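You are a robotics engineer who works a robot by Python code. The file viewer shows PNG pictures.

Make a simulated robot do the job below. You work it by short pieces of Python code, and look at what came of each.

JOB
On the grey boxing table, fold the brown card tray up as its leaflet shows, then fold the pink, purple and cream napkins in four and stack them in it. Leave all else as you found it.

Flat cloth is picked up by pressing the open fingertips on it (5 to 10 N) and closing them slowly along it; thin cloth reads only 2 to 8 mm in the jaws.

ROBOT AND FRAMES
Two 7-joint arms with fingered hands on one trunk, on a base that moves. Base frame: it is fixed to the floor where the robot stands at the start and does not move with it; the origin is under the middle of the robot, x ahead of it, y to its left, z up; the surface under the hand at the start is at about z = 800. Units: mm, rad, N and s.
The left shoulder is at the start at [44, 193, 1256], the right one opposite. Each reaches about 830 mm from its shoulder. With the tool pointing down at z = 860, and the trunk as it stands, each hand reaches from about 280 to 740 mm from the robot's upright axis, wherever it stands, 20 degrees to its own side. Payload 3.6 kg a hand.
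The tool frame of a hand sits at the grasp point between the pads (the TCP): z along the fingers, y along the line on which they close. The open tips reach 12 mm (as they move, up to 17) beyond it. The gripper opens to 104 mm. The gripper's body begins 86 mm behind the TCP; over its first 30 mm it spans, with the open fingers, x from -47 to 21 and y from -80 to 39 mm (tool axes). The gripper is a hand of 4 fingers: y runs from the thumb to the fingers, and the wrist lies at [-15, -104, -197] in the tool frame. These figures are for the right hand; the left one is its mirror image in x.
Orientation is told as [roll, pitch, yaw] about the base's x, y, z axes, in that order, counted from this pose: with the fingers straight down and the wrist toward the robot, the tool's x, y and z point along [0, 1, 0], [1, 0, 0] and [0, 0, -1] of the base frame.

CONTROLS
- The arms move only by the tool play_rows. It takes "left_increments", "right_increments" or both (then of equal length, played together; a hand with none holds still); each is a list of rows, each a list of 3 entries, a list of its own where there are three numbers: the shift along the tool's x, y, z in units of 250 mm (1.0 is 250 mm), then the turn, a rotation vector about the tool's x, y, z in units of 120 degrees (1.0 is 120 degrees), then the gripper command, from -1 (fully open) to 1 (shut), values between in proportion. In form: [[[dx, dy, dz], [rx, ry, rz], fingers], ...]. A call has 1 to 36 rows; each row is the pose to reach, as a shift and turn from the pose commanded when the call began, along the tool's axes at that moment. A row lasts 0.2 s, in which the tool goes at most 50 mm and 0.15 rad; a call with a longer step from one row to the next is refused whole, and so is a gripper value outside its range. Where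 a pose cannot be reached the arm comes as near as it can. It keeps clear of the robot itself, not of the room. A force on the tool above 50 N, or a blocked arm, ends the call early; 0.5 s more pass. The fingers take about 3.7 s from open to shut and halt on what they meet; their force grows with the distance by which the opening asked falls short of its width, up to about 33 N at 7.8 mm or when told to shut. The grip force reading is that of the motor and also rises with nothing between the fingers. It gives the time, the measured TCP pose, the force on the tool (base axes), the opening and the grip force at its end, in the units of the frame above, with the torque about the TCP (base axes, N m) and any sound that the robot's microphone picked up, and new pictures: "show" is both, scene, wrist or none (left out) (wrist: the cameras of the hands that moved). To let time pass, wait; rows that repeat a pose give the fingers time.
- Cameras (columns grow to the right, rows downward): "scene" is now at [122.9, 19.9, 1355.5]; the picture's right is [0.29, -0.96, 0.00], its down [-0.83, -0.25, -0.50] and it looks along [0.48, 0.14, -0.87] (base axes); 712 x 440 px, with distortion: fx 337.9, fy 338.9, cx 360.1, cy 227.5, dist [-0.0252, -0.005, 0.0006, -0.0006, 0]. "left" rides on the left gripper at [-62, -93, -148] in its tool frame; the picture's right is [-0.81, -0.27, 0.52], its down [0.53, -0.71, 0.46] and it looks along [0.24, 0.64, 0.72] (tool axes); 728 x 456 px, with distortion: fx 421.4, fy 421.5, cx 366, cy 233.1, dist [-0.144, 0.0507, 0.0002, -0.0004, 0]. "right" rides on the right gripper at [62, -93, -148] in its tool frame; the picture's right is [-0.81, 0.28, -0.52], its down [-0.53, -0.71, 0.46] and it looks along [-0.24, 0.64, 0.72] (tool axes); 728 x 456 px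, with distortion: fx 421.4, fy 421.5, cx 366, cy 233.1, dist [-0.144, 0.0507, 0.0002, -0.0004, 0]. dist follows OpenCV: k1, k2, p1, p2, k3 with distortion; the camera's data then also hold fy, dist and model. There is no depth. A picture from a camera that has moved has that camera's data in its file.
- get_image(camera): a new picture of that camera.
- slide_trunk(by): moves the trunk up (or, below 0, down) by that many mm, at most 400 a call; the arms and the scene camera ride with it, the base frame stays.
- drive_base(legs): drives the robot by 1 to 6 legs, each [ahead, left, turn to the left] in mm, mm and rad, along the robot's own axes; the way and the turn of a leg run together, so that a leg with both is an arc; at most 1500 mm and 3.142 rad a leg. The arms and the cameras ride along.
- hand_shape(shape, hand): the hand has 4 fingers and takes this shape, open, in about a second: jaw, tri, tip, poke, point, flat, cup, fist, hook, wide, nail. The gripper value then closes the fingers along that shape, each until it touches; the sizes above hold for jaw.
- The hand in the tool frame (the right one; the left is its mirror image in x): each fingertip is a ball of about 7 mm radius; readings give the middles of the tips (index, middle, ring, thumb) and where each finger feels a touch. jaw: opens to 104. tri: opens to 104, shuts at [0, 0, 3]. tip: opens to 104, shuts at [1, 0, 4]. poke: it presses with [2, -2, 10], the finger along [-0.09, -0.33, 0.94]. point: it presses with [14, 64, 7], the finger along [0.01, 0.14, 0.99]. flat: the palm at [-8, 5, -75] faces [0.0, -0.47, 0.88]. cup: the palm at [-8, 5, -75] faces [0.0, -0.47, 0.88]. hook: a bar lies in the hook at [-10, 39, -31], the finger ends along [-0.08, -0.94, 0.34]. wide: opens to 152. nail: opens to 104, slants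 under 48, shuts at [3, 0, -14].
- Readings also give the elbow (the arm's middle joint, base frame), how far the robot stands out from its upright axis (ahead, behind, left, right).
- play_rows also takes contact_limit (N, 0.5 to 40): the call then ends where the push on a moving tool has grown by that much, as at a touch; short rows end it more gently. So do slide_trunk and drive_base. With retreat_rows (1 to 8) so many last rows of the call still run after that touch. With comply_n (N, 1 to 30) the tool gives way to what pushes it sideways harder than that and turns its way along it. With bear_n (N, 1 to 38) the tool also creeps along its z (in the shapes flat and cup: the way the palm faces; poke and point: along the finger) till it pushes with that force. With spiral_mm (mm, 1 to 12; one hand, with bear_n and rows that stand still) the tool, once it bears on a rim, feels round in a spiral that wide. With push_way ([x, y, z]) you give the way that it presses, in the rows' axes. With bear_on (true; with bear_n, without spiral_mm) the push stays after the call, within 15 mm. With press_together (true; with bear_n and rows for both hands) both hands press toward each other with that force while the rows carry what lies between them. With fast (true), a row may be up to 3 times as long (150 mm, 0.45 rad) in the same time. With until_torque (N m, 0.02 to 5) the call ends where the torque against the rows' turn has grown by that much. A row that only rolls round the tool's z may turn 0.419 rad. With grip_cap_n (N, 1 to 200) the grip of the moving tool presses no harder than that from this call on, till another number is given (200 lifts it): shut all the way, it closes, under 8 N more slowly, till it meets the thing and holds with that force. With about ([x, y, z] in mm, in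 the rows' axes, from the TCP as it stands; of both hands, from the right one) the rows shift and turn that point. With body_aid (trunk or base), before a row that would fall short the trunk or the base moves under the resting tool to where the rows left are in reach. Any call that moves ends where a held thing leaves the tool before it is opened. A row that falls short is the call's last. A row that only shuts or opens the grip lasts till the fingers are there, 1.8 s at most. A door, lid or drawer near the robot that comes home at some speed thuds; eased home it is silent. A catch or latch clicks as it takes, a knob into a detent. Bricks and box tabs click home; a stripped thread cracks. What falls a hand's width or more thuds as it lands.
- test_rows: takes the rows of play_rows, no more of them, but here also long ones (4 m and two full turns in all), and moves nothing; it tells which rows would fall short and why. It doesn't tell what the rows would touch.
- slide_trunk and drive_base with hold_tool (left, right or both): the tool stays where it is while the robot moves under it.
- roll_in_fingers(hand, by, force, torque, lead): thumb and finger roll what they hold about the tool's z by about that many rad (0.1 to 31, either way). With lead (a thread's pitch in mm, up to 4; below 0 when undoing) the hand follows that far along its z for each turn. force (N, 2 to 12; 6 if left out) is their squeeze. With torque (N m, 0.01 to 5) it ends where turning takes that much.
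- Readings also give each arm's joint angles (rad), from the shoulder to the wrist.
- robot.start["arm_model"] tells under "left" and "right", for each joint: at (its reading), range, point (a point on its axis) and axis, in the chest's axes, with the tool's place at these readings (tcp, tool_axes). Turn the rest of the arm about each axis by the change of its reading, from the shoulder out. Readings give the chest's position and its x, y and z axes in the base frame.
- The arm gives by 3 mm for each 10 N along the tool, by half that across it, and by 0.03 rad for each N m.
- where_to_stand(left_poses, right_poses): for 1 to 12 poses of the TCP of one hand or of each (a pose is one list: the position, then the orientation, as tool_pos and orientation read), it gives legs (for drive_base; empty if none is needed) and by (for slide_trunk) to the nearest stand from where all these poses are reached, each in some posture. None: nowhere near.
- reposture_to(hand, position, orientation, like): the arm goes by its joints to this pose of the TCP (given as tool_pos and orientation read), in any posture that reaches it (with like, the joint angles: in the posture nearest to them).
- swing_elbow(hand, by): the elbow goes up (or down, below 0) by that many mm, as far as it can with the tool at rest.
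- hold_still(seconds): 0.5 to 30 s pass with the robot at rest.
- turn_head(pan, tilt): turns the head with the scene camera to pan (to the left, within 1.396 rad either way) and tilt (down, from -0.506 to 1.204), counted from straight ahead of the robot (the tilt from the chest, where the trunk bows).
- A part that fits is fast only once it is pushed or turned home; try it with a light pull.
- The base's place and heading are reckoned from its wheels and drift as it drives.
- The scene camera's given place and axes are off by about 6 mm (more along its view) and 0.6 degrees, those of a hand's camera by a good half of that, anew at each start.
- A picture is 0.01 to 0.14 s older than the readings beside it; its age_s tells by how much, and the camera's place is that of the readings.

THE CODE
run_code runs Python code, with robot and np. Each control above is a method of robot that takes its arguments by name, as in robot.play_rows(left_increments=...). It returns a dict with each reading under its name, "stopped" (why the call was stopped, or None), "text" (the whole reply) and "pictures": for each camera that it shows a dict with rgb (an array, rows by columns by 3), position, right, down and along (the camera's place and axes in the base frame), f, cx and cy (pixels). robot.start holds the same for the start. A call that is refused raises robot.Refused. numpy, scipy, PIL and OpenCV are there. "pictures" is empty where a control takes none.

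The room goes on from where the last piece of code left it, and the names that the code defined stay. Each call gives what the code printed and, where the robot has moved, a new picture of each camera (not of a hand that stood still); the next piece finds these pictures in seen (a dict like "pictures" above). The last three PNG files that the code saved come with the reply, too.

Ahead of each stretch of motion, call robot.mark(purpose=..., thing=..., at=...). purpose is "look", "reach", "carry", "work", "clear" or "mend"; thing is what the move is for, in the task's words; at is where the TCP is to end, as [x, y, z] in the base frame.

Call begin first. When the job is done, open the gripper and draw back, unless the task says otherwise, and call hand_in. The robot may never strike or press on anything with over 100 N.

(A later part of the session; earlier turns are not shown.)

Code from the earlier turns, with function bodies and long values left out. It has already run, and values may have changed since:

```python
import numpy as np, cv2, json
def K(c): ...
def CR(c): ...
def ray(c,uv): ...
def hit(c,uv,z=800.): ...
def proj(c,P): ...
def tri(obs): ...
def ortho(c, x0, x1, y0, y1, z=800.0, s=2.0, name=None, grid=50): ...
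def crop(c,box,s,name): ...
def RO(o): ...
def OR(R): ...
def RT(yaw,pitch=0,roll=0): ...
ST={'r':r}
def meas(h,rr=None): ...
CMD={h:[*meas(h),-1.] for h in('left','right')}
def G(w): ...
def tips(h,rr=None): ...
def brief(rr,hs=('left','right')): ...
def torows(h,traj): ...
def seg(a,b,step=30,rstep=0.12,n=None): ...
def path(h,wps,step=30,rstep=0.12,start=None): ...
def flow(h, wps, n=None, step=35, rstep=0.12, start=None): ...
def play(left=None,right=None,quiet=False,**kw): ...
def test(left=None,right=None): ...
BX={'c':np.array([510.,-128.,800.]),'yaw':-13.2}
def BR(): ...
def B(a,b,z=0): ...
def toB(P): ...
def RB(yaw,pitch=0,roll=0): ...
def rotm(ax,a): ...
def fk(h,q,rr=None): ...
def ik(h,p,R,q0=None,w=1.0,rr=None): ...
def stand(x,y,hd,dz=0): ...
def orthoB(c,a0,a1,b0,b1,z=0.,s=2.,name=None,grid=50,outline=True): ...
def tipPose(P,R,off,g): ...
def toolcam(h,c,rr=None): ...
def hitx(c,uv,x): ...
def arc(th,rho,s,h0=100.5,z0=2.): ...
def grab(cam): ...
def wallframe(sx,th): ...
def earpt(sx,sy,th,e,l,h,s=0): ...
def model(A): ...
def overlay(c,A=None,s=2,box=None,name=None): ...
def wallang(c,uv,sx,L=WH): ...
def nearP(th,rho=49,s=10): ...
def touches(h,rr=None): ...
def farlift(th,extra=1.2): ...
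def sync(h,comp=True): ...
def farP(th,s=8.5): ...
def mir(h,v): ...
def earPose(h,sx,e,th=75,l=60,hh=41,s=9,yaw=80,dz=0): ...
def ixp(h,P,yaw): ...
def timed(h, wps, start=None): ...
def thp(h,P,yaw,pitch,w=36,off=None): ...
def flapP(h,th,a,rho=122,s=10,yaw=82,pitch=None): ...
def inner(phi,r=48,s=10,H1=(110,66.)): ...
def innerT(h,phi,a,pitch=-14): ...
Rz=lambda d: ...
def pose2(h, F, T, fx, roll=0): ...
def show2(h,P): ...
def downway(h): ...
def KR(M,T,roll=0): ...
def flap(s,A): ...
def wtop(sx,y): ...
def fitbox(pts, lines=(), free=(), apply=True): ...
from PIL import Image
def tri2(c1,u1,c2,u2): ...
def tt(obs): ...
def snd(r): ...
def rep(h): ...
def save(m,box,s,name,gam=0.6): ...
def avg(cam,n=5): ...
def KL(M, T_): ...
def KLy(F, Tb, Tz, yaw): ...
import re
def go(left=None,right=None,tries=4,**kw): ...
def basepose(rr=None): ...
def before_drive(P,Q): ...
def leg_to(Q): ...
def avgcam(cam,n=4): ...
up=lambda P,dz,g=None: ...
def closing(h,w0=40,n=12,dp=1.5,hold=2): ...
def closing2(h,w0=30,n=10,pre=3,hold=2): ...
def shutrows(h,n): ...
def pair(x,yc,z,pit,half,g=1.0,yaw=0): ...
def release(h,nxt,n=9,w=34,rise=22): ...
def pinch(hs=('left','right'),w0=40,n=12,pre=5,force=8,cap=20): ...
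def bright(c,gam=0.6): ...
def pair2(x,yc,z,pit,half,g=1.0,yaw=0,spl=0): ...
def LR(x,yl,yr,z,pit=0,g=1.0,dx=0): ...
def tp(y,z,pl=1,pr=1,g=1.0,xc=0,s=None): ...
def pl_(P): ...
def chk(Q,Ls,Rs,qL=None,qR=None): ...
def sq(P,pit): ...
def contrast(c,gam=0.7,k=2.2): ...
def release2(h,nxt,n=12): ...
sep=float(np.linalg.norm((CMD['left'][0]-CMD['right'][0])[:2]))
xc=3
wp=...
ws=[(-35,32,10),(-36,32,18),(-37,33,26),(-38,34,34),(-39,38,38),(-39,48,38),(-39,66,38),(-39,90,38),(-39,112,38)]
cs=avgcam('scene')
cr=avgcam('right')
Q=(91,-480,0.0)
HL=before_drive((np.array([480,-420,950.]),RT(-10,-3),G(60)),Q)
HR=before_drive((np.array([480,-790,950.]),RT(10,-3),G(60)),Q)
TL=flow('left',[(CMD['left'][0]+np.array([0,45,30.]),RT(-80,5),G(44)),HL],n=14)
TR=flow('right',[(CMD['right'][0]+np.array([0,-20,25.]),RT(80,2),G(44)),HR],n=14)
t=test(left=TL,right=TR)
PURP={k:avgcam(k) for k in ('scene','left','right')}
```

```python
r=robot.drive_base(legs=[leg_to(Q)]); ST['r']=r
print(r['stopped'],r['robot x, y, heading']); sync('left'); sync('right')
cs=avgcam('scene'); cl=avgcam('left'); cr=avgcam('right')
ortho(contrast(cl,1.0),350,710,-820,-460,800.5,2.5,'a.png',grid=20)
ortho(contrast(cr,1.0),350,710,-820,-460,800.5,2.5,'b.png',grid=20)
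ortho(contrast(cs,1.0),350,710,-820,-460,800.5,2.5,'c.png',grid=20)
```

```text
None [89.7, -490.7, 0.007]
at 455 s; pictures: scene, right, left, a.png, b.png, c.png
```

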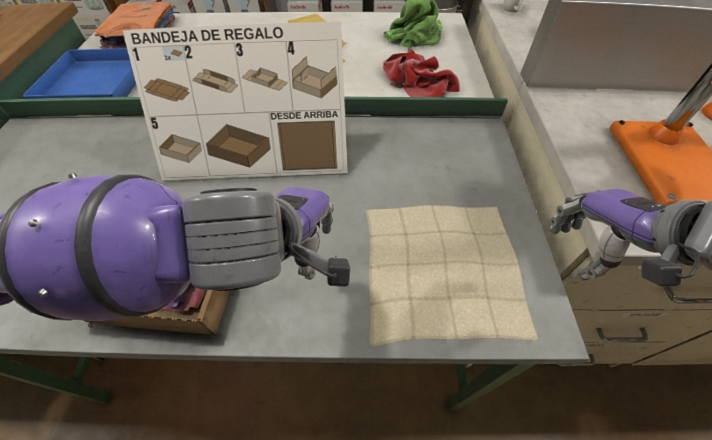

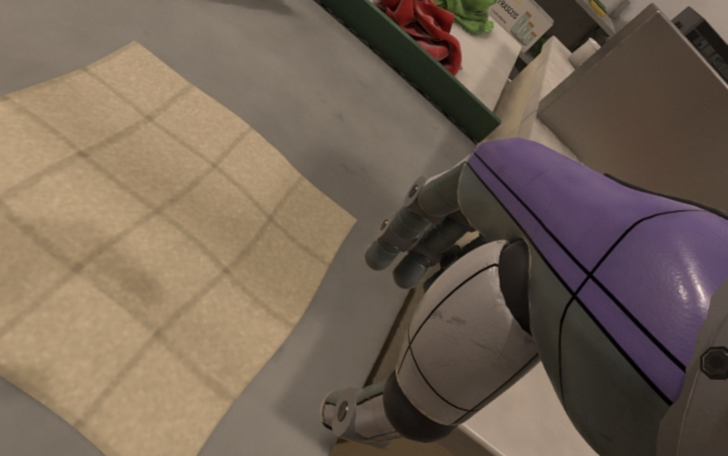

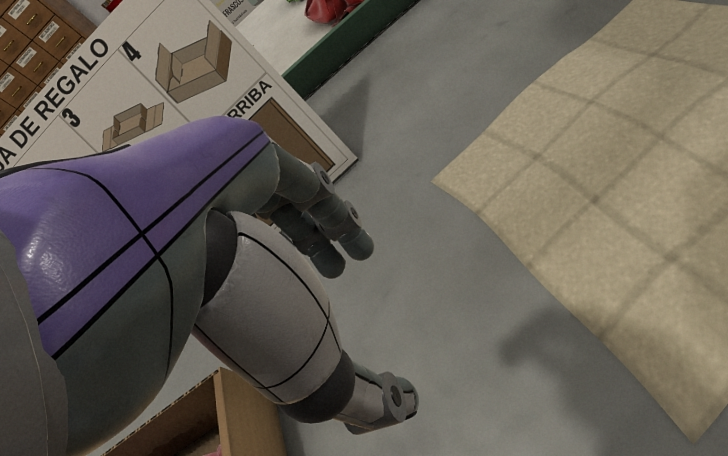

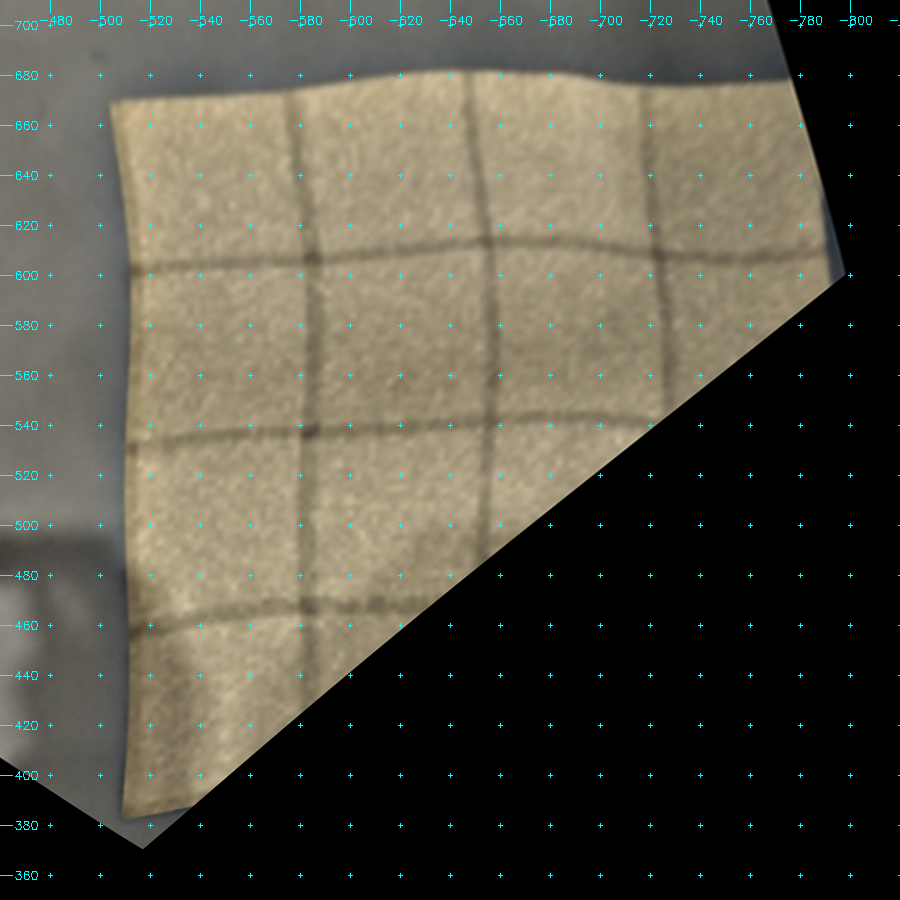

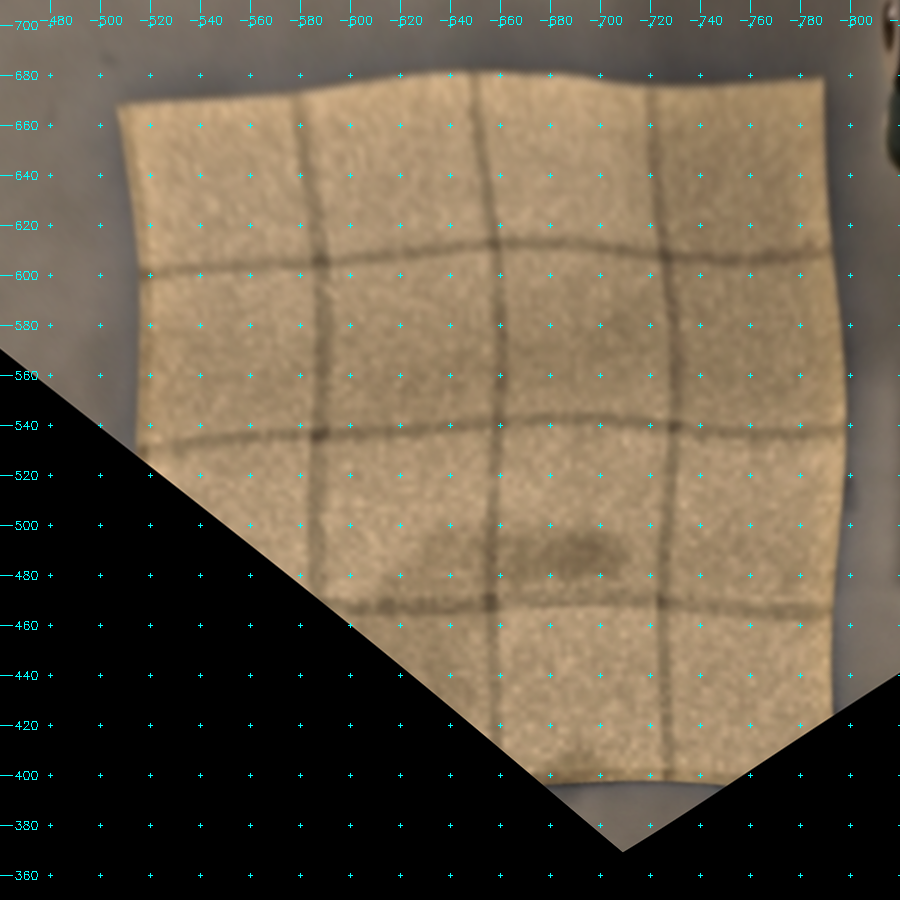

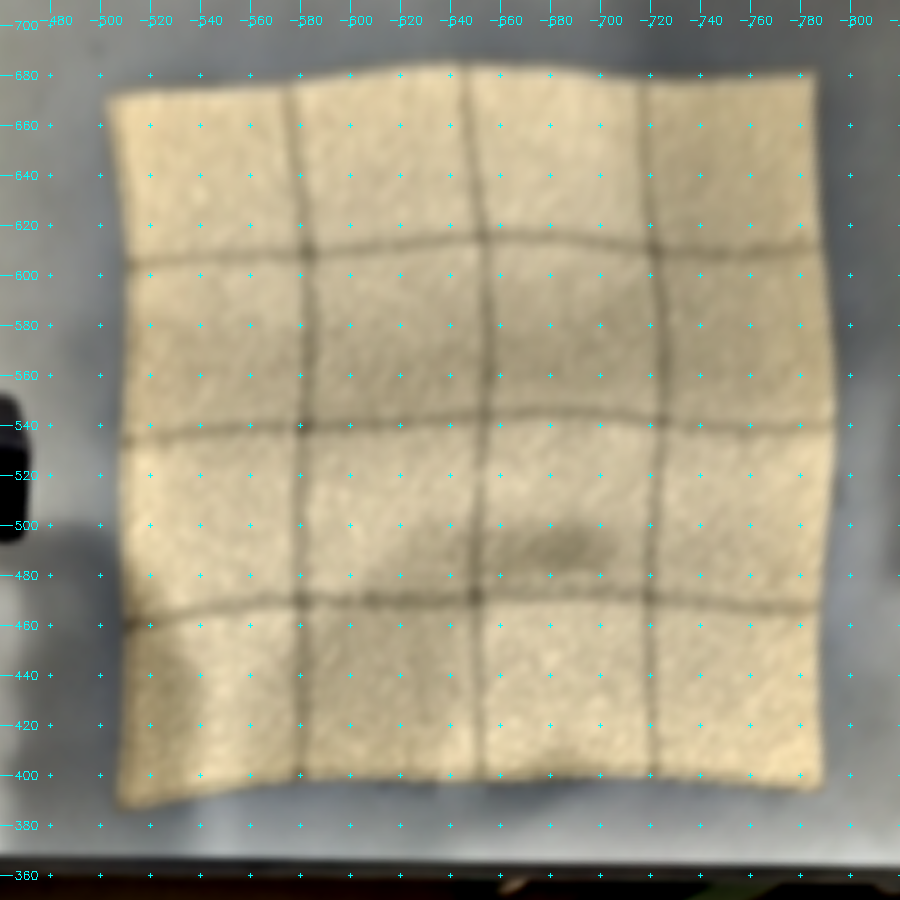

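```python
gL=(np.array([529.5,-536,816.]),RT(1.5,0.5),G(60)); gR=(np.array([536,-772,816.]),RT(1.5,0.5),G(60))
TL=flow('left',[up(gL,40),gL],n=8); TR=flow('right',[up(gR,40),gR],n=8)
t=test(left=TL,right=TR)
assert 'every row is in reach' in t['text']
r=go(left=TL,right=TR,quiet=True)
robot.mark(purpose='work',thing='cream napkin, first fold',at=[530.,-536.,812.])
r=pinch(w0=60,n=16,pre=4,force=6)
```

```text
every row is in reach
left fingertips at the last pose, as now bent (base frame): [[565.0, -541.0, 812.0], [565.0, -524.0, 812.0], [566.0, -507.0, 816.0], [491.0, -537.0, 813.0]]
right fingertips at the last pose, as now bent (base frame): [[573.0, -765.0, 812.0], [573.0, -782.0, 812.0], [574.0, -799.0, 816.0], [499.0, -773.0, 814.0]]
pinch: stopped in row 8 (right hand): the held thing left the tool; the commanded pose is now the measured one [42.1, 47.0] [[-0.4, 0.2, 2.0], [-1.3, 0.1, 2.8]]
pinch: stopped in row 1 (left hand): the held thing left the tool; the commanded pose is now the measured one [42.9, 44.3] [[-0.8, 0.0, 3.8], [-0.7, 0.0, 1.6]]
pinch: stopped in row 1 (right hand): the held thing left the tool; the commanded pose is now the measured one [41.0, 39.2] [[-0.1, 0.0, 1.4], [0.2, 0.0, 2.9]]
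pinch: stopped in row 2 (left hand): the held thing left the tool; the commanded pose is now the measured one [30.0, 24.0] [[0.4, 0.1, 3.3], [-0.3, -0.3, 0.3]]
pinch: stopped in row 1 (left hand): the held thing left the tool; the commanded pose is now the measured one [24.6, 27.0] [[-0.4, 0.2, 5.6], [-0.4, -0.3, 0.0]]
left [533.5, -537.4, 812.8] [[-6.2, 23.3, 5.6], [9.9, 22.1, 4.1], [28.1, 20.7, 1.5], [0.1, -21.5, 3.1]] [None, None, None, [-3.8, -25.7, 13.3]] 0.1
right [540.8, -770.3, 812.4] [[6.1, 20.9, 3.8], [-10.9, 19.9, 4.0], [-27.6, 19.7, 1.3], [0.0, -20.4, 3.0]] None 0.1
at 470 s; pictures: scene, right, left
```

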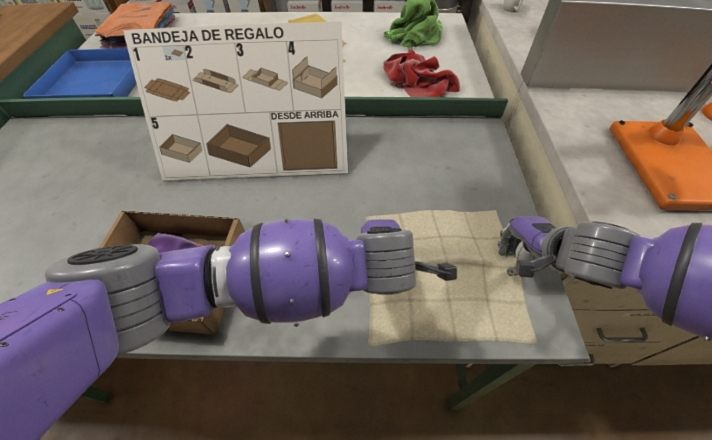

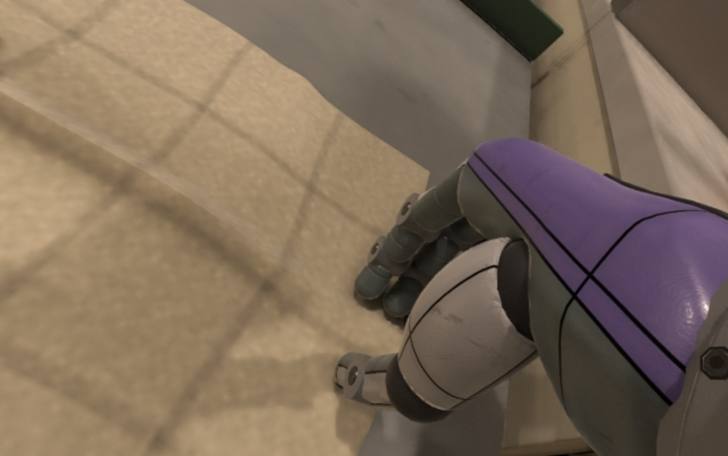

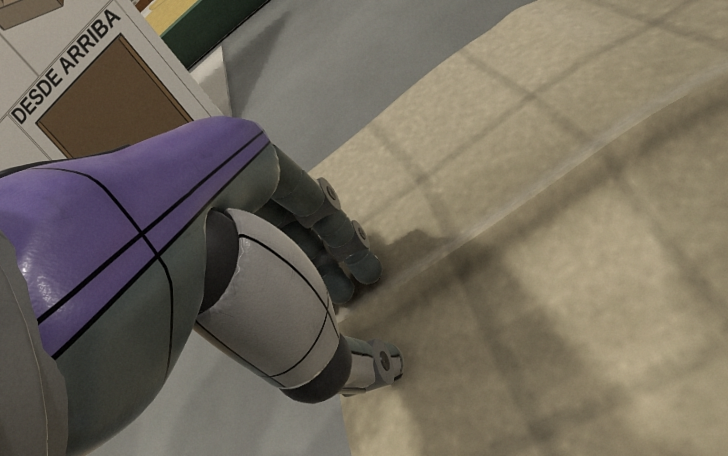

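```python
cl=avgcam('left',2); cr=avgcam('right',2)
ortho(contrast(cl,1.0),450,620,-640,-500,800.5,4,'a.png',grid=10)
ortho(contrast(cr,1.0),450,620,-810,-670,800.5,4,'b.png',grid=10)
for h in ('left','right'): print(h,CMD[h][0],meas(h)[0])
```

```text
left [ 533.57 -537.43  811.12] [ 533.5 -537.4  812.8]
right [ 540.8 -770.3  812.4] [ 540.8 -770.3  812.4]
at 470 s; pictures: a.png, b.png
```

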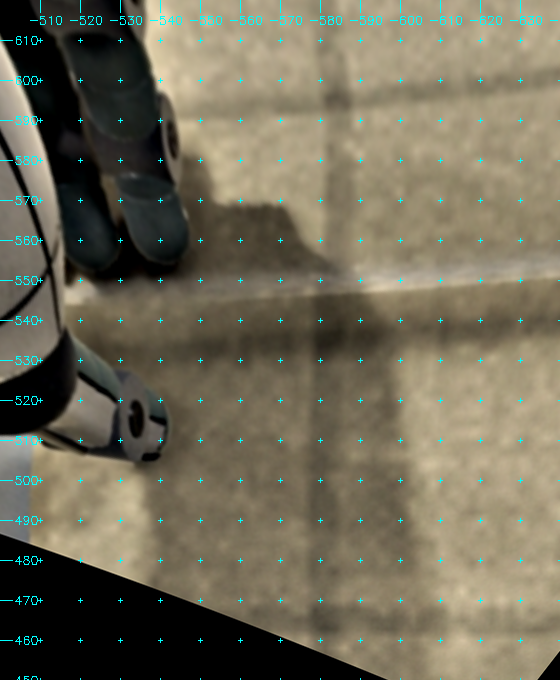

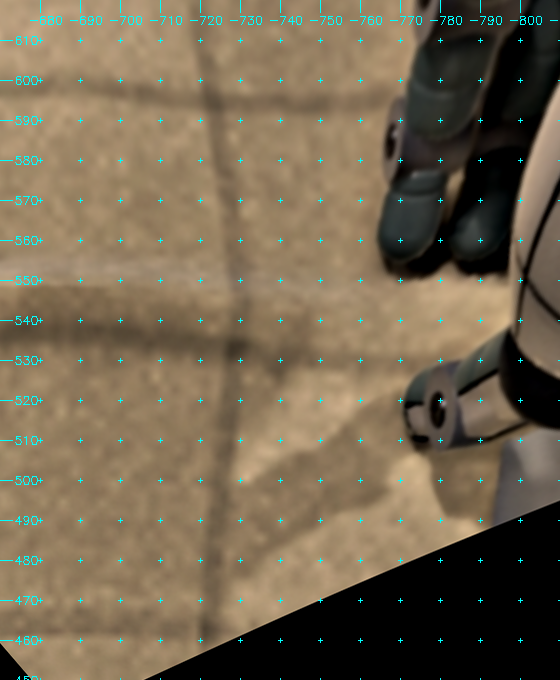

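```python
robot.mark(purpose='mend',thing='cream napkin',at=[527.,-536.,812.])
sync('left',comp=False); sync('right',comp=False)
gL=(np.array([526.5,-537,816.]),RT(0.5,0.5),G(94)); gR=(np.array([527.5,-771,816.]),RT(0.5,0.5),G(94))
def reopen(h,gP,w_now):
    p_,R_,_=CMD[h]
    a=(p_+np.array([0,0,8.]),R_,G(w_now))
    T_=[a]+[(p,R,gP[2]) for p,R,_ in seg(a,up(gP,5),n=11)]+[gP]
    return T_
r=go(left=reopen('left',gL,30),right=reopen('right',gR,28))
robot.mark(purpose='work',thing='cream napkin, first fold',at=[527.,-536.,812.])
gs=[G(94)]*4+[G(w) for w in np.linspace(90,54,10)]
r=play(left=[(gL[0],gL[1],g_) for g_ in gs],right=[(gR[0],gR[1],g_) for g_ in gs],bear_n=6,grip_cap_n=20)
print(r['left_fingertips'],r['right_fingertips'])
cs=avgcam('scene',2); ortho(contrast(cs,1.0),350,710,-820,-460,800.5,2,'c.png',grid=20)
```

```text
t 472.9 stopped: None
  left [ 526.6 -536.8  813.8] rpy [-0.11  0.52  0.69] F [0.2 0.3 0.3] T [-0.03, 0.03, -0.02] w 96.1 gf 0.1
  right [ 527.1 -771.1  816. ] rpy [0.11 0.63 0.4 ] F [-0.3 -0.4  0.1] T [0.07, -0.04, 0.03] w 94.2 gf 0.1
  > left joints allow a turn about the tool's z of: [1.222, -1.92]
  > right joints allow a turn about the tool's z of: [2.443, -0.524]
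t 475.6 stopped: stopped in row 8 (right hand): the held thing left the tool; the commanded pose is now the measured one
  left [ 527.4 -537.1  813.2] rpy [0.   0.11 0.69] F [ 0.1  0.3 -0.1] T [-0.03, 0.0, -0.02] w 75.9 gf 0.0
  right [ 527.8 -771.   811.9] rpy [0.   0.17 0.4 ] F [-0.7  0.   1. ] T [0.01, -0.14, 0.0] w 82.1 gf 0.1
  > left_mean force: [0.2, 0.28, 5.91]
  > right_mean force: [-0.6, -0.17, 5.02]
  > left joints allow a turn about the tool's z of: [1.222, -1.92]
  > right joints allow a turn about the tool's z of: [2.443, -0.524]
  > stopped in row 8 (right hand): the held thing left the tool; the commanded pose is now the measured one
[[-6.3, 47.9, 3.6], [10.8, 47.5, 3.9], [28.5, 45.9, 0.6], [0.1, -46.6, 2.8]] [[6.8, 53.5, 2.9], [-11.8, 51.5, 4.2], [-28.4, 45.9, 0.2], [0.4, -48.4, 3.3]]
at 476 s; pictures: scene, right, left, c.png
```

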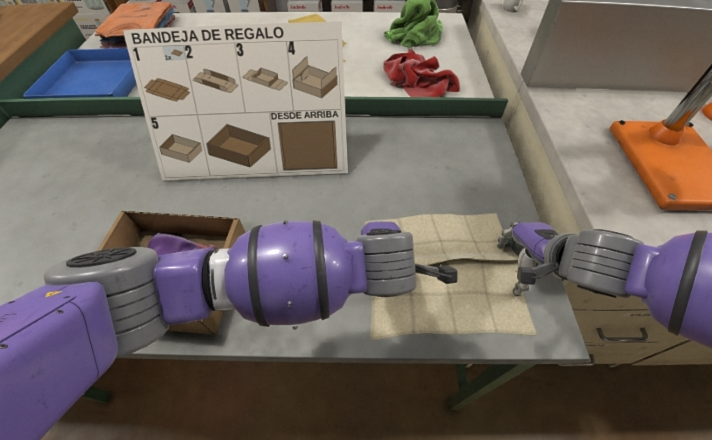

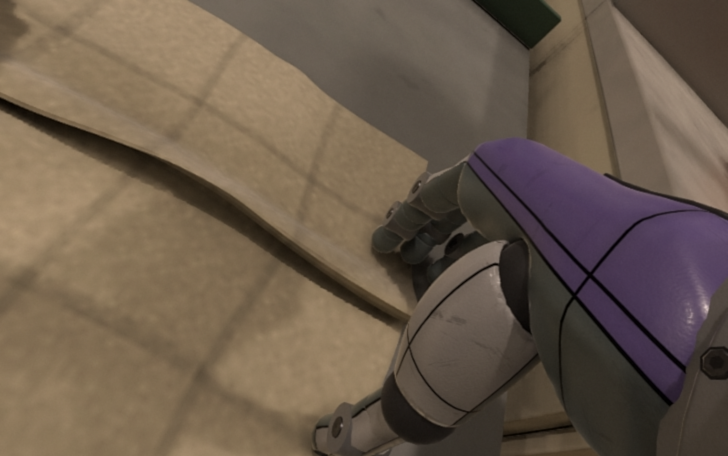

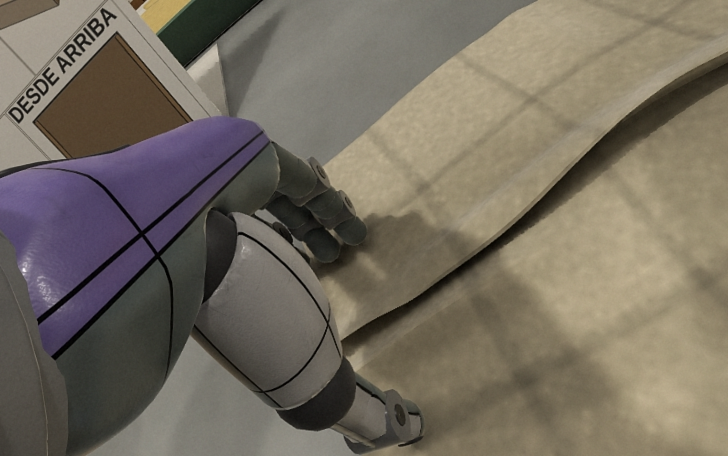

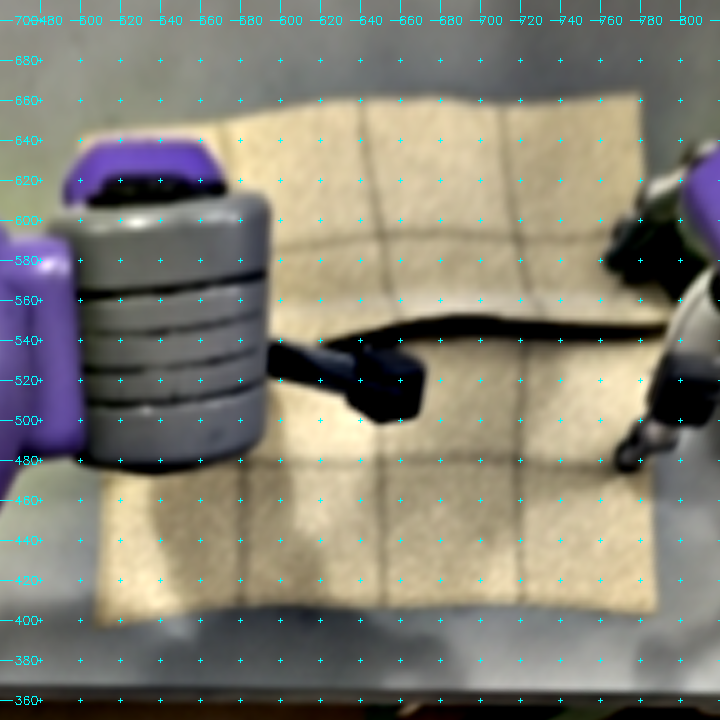

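```python
sync('left',comp=False); sync('right',comp=False)
gL=(np.array([515,-537,814.]),RT(0.5,0.3),G(78)); gR=(np.array([527,-771,813.]),RT(0.5,0.3),G(78))
r=play(left=[up(tuple(CMD['left']),3,G(78)),up(gL,3),gL],right=[up(tuple(CMD['right']),2,G(78)),up(gR,2),gR],quiet=True)
def pinch2(w0,hs=('left','right'),force=8,pre=3,dw=5.0):
    w=w0
    for it in range(7):
        gs=[G(w)]*pre+[G(x) for x in np.arange(w-dw,0,-dw)]+[1.0]*3
        kw={h:[(CMD[h][0].copy(),CMD[h][1],g_) for g_ in gs] for h in hs}
        rr=play(quiet=True,bear_n=force,grip_cap_n=20,**kw)
        st=rr['stopped']; ws=[rr[h+'_grip_width'] for h in hs]
        print('pinch:',st and st[:32],ws,[rr[h+'_force'][2] for h in hs])
        if st and 'held thing left' in st:
            k=int(re.search(r'row (\d+)',st).group(1))
            for h in hs: sync(h,comp=False)
            w=max(min((1-gs[k-1])*52,min(ws))-2,0); pre=1
            continue
        break
    for h in hs: sync(h); CMD[h][2]=1.0
    for h in hs: print(h,rr[h+'_tool_pos'],rr[h+'_fingertips'],rr.get(h+'_touch'),rr[h+'_finger_force'])
    return rr
r=pinch2(78,force=8)
```

```text
pinch: stopped in row 5 (left hand): th [70.5, 72.6] [1.1, 1.1]
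pinch: stopped in row 2 (left hand): th [62.4, 62.9] [1.9, 0.6]
pinch: None [11.3, 9.2] [9.3, 8.1]
left [518.1, -538.5, 811.2] [[-6.2, 13.2, 3.0], [11.1, 11.5, 2.6], [27.6, 8.7, 1.0], [-1.9, -1.8, -1.2]] None 19.9
right [530.5, -770.4, 811.1] [[6.3, 11.0, 2.5], [-10.8, 10.5, 3.0], [-27.5, 6.9, 1.5], [1.1, -3.3, -0.1]] None 19.9
at 491 s; pictures: scene, right, left
```

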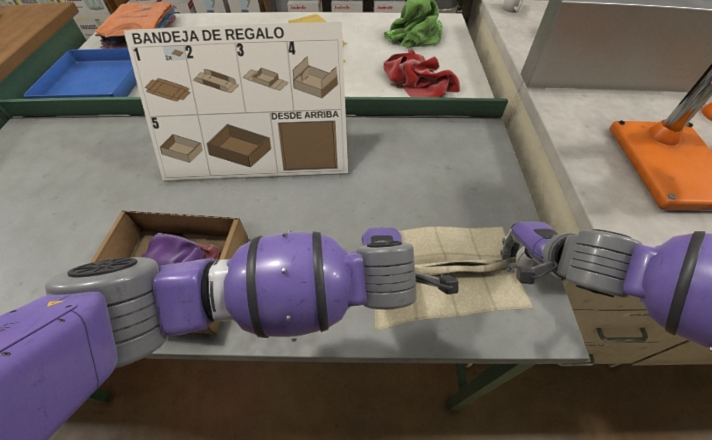

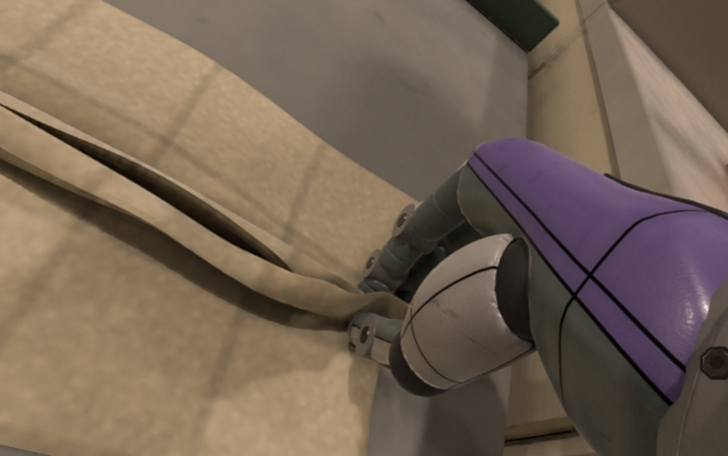

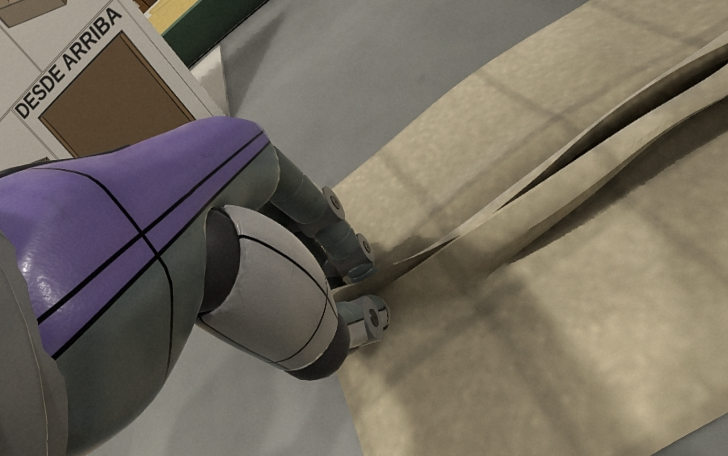

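```python
cs=avgcam('scene',3); ortho(contrast(cs,1.0),380,680,-820,-460,800.5,2.5,'c.png',grid=20)
cl=avgcam('left',2); ortho(contrast(cl,1.0),380,680,-820,-460,800.5,2.5,'a.png',grid=20)
```

```text
at 491 s; pictures: c.png, a.png
```

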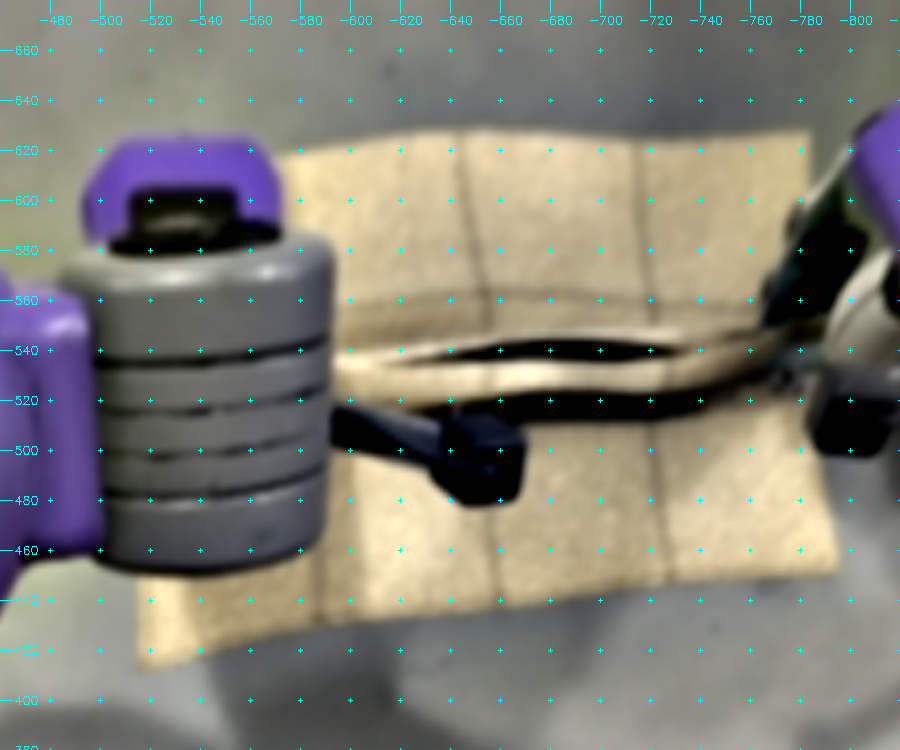

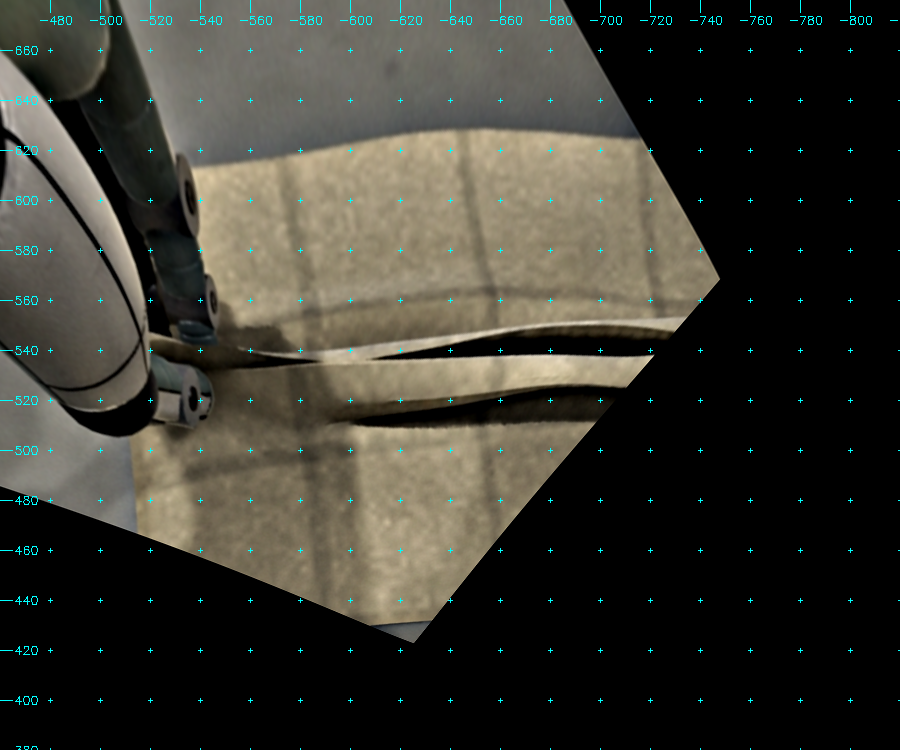

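```python
PL=(CMD['left'][0].copy(),CMD['left'][1],1.0); PR=(CMD['right'][0].copy(),CMD['right'][1],1.0)
half=float(np.linalg.norm((PL[0]-PR[0])[:2]))/2+1.0; print(half)
w1=pair(500,-600,945,3,half)
TL=[up(PL,5),up(PL,13)]+flow('left',[up(PL,45),(PL[0]+np.array([-3,10,115.]),PL[1],1.0),w1[0]],n=9,start=up(PL,13))
TR=[up(PR,5),up(PR,13)]+flow('right',[up(PR,45),(PR[0]+np.array([-8,9,115.]),PR[1],1.0),w1[1]],n=9,start=up(PR,13))
r=play(left=TL,right=TR)
cs=avgcam('scene'); save(cs['rgb'].astype(float),(300,170,560,330),5,'a.png',0.9)
```

```text
117.01589841211138
t 493.3 stopped: None
  left [ 500.8 -483.1  944.3] rpy [0.29 3.09 0.23] F [ 0.3 -0.3  0. ] T [-0.01, 0.04, -0.02] w 5.1 gf 20.1
  right [ 498.9 -717.9  943.3] rpy [0.11 3.09 0.11] F [-0.5 -0.1 -0.4] T [0.09, -0.1, 0.02] w 6.8 gf 19.7
  > left joints allow a turn about the tool's z of: [4.189, -1.396]
  > right joints allow a turn about the tool's z of: [1.745, -4.014]
at 494 s; pictures: scene, right, left, a.png
```

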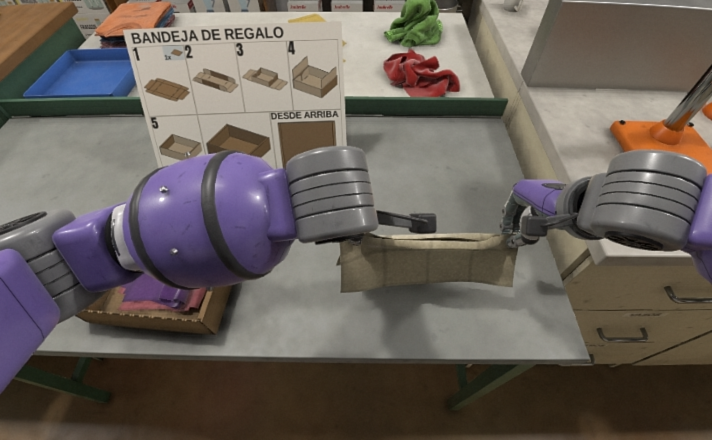

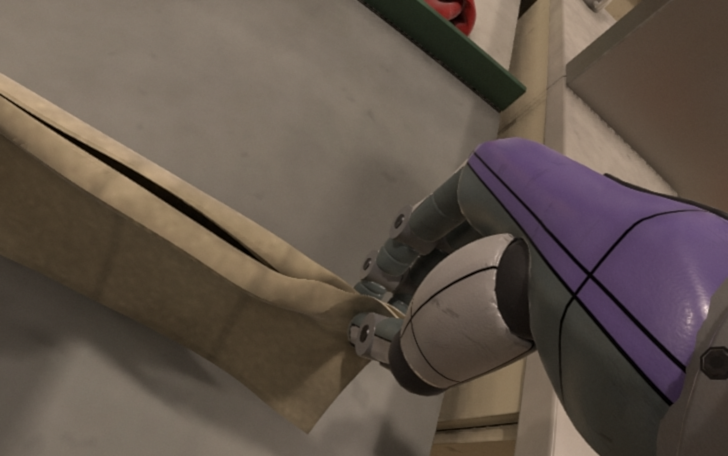

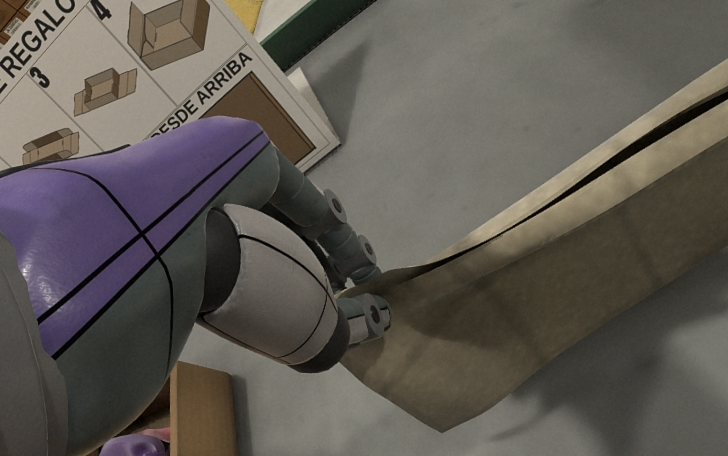

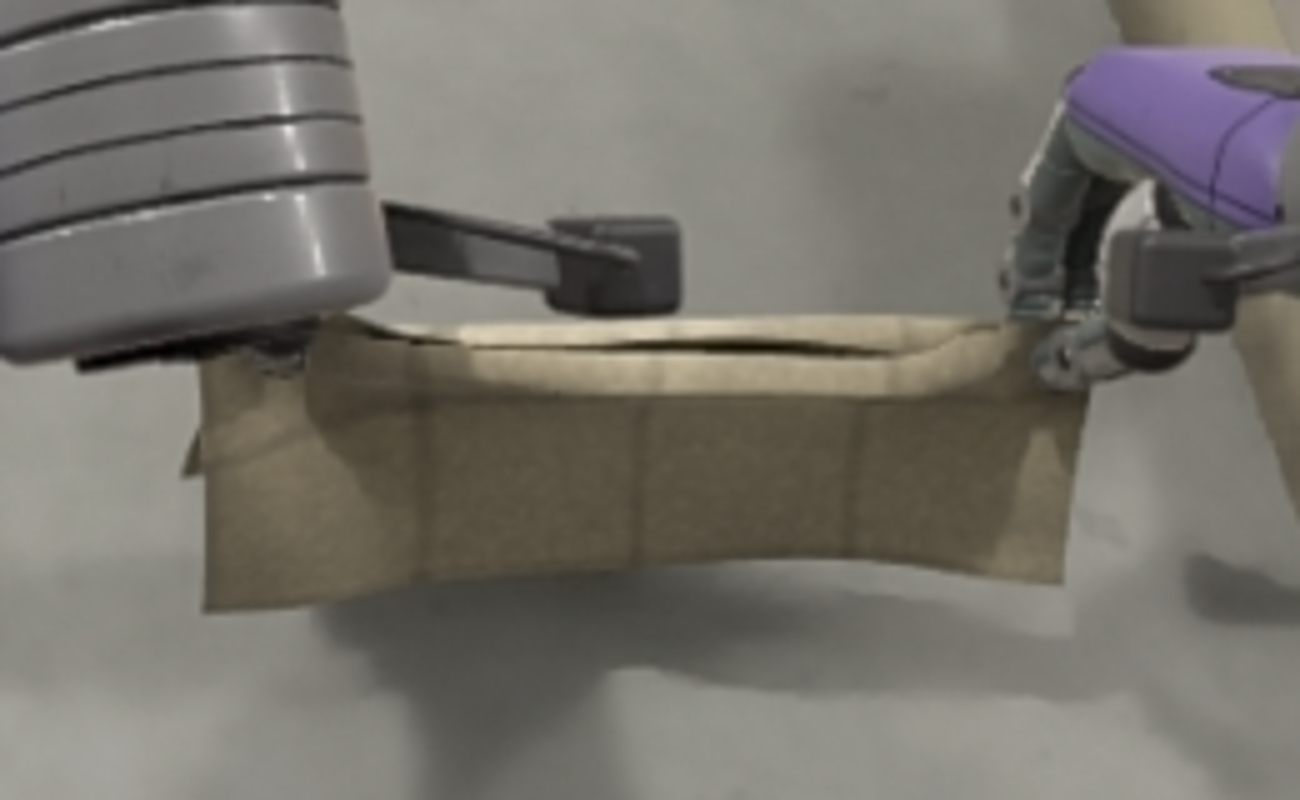

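```python
wp=[pair(455,-530,935,5,half),pair(466,-510,905,8,half),pair(535,-510,860,16,half),pair(596,-510,828,23,half),pair(622,-510,820,25,half)]
TL=flow('left',[wp[0][0]],n=4)+flow('left',[w[0] for w in wp[1:]],n=14,start=wp[0][0])
TR=flow('right',[wp[0][1]],n=4)+flow('right',[w[1] for w in wp[1:]],n=14,start=wp[0][1])
t=test(left=TL,right=TR)
assert 'every row is in reach' in t['text']
r=play(left=TL,right=TR)
cs=avgcam('scene'); ortho(contrast(cs,1.0,1.5),440,700,-690,-330,802,2.5,'a.png',grid=20)
```

```text
every row is in reach
left fingertips at the last pose, as now bent (base frame): [[632.0, -399.0, 809.0], [628.0, -382.0, 811.0], [626.0, -365.0, 816.0], [620.0, -396.0, 820.0]]
right fingertips at the last pose, as now bent (base frame): [[628.0, -621.0, 811.0], [629.0, -639.0, 811.0], [626.0, -656.0, 815.0], [618.0, -627.0, 820.0]]
t 498.0 stopped: None
  left [ 621.9 -393.   819.3] rpy [ 0.11 25.1   0.17] F [ 0.  -0.2  0.6] T [-0.04, -0.02, 0.01] w 4.6 gf 20.0
  right [ 621.3 -627.2  818.6] rpy [ 0.29 24.92  0.29] F [-1.  -0.4  0.7] T [0.13, -0.15, -0.01] w 6.8 gf 20.0
  > left joints allow a turn about the tool's z of: [1.047, -1.047]
  > right joints allow a turn about the tool's z of: [1.222, -1.047]
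at 498 s; pictures: scene, right, left, a.png
```

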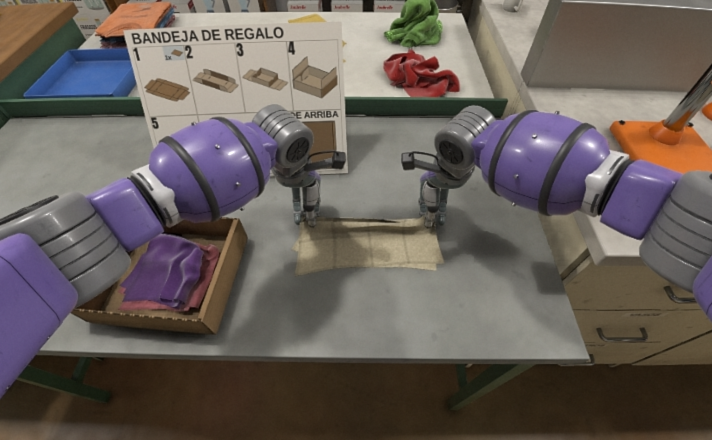

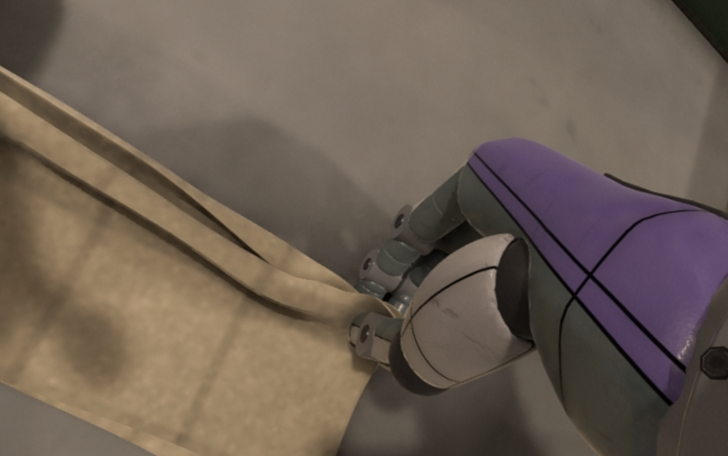

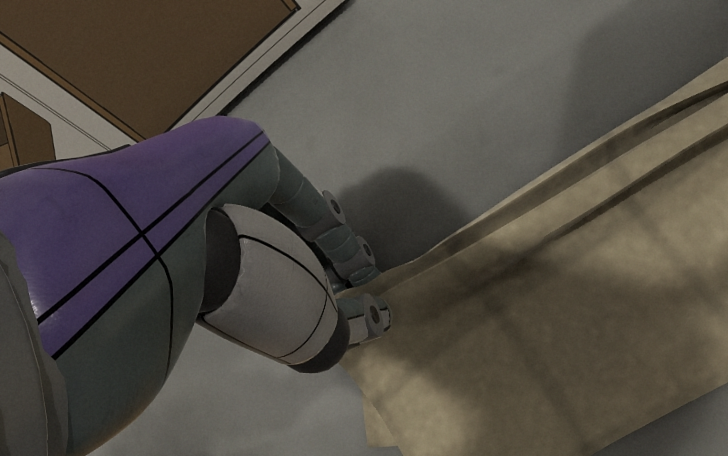

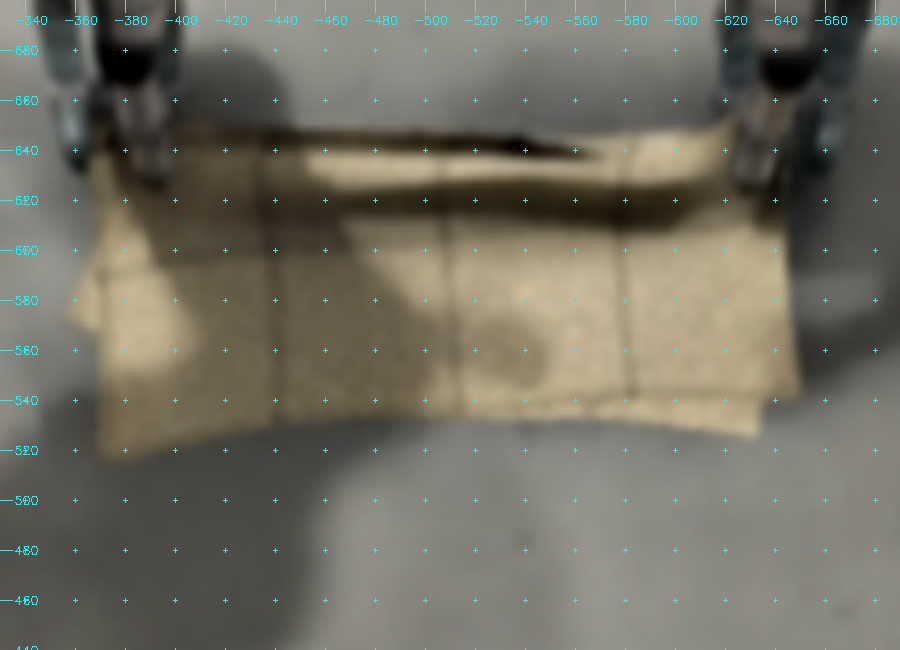

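```python
cs=avgcam('scene',4);cl=avgcam('left',4);cr=avgcam('right',4)
a=ortho(contrast(cs),400,800,-720,-300,z=803,s=2.2,name='a.png')
Image.fromarray(np.vstack([contrast(cl)['rgb'],contrast(cr)['rgb']])).resize((1092,1368),Image.LANCZOS).save('b.png')
Image.fromarray(cs['rgb']).resize((1424,880),Image.LANCZOS).save('c.png')
print(ST['r']['text'])
```

```text
clock: 498.0
left_tool_pos: [621.9, -393.0, 819.3]
left_orientation: [0.002, 0.438, 0.003]
left_force: [0.0, -0.2, 0.6]
left_ft_torque: [-0.04, -0.02, 0.01]
left_grip_width: 4.6
left_finger_force: 20.0
left_shape: jaw
left_fingertips: [[-4.5, 12.9, 4.8], [10.7, 8.2, 1.9], [28.9, 5.0, 1.6], [-2.8, -2.4, 0.8]]
left_joint angles: [1.285, 0.384, -1.216, 1.185, 0.869, -1.295, 0.764]
left_elbow: [383.0, -207.0, 1092.9]
right_tool_pos: [621.3, -627.2, 818.6]
right_orientation: [0.005, 0.435, 0.005]
right_force: [-1.0, -0.4, 0.7]
right_ft_torque: [0.13, -0.15, -0.01]
right_grip_width: 6.8
right_finger_force: 20.0
right_shape: jaw
right_fingertips: [[6.4, 9.2, 3.3], [-11.0, 8.7, 2.9], [-27.6, 5.7, 1.0], [1.1, -3.3, -0.1]]
right_joint angles: [1.405, 0.504, -1.45, 1.22, 1.054, -1.157, 0.787]
right_elbow: [387.0, -809.0, 1124.0]
left joints allow a turn about the tool's z of: [1.047, -1.047]
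right joints allow a turn about the tool's z of: [1.222, -1.047]
trunk travel left (down, up): [-481.0, 55.0]
robot x, y, heading: [89.7, -490.5, 0.007]
stands out: [610.0, 260.0, 360.0, 390.0]
chest position: [113.1, -491.1, 1263.0]
chest axes: [[0.9476, -0.0001, -0.3195], [0.0001, 1.0, 0.0], [0.3195, -0.0001, 0.9476]]
head pan, tilt: [0.0, 0.949]
at 498 s; pictures: a.png, b.png, c.png
```

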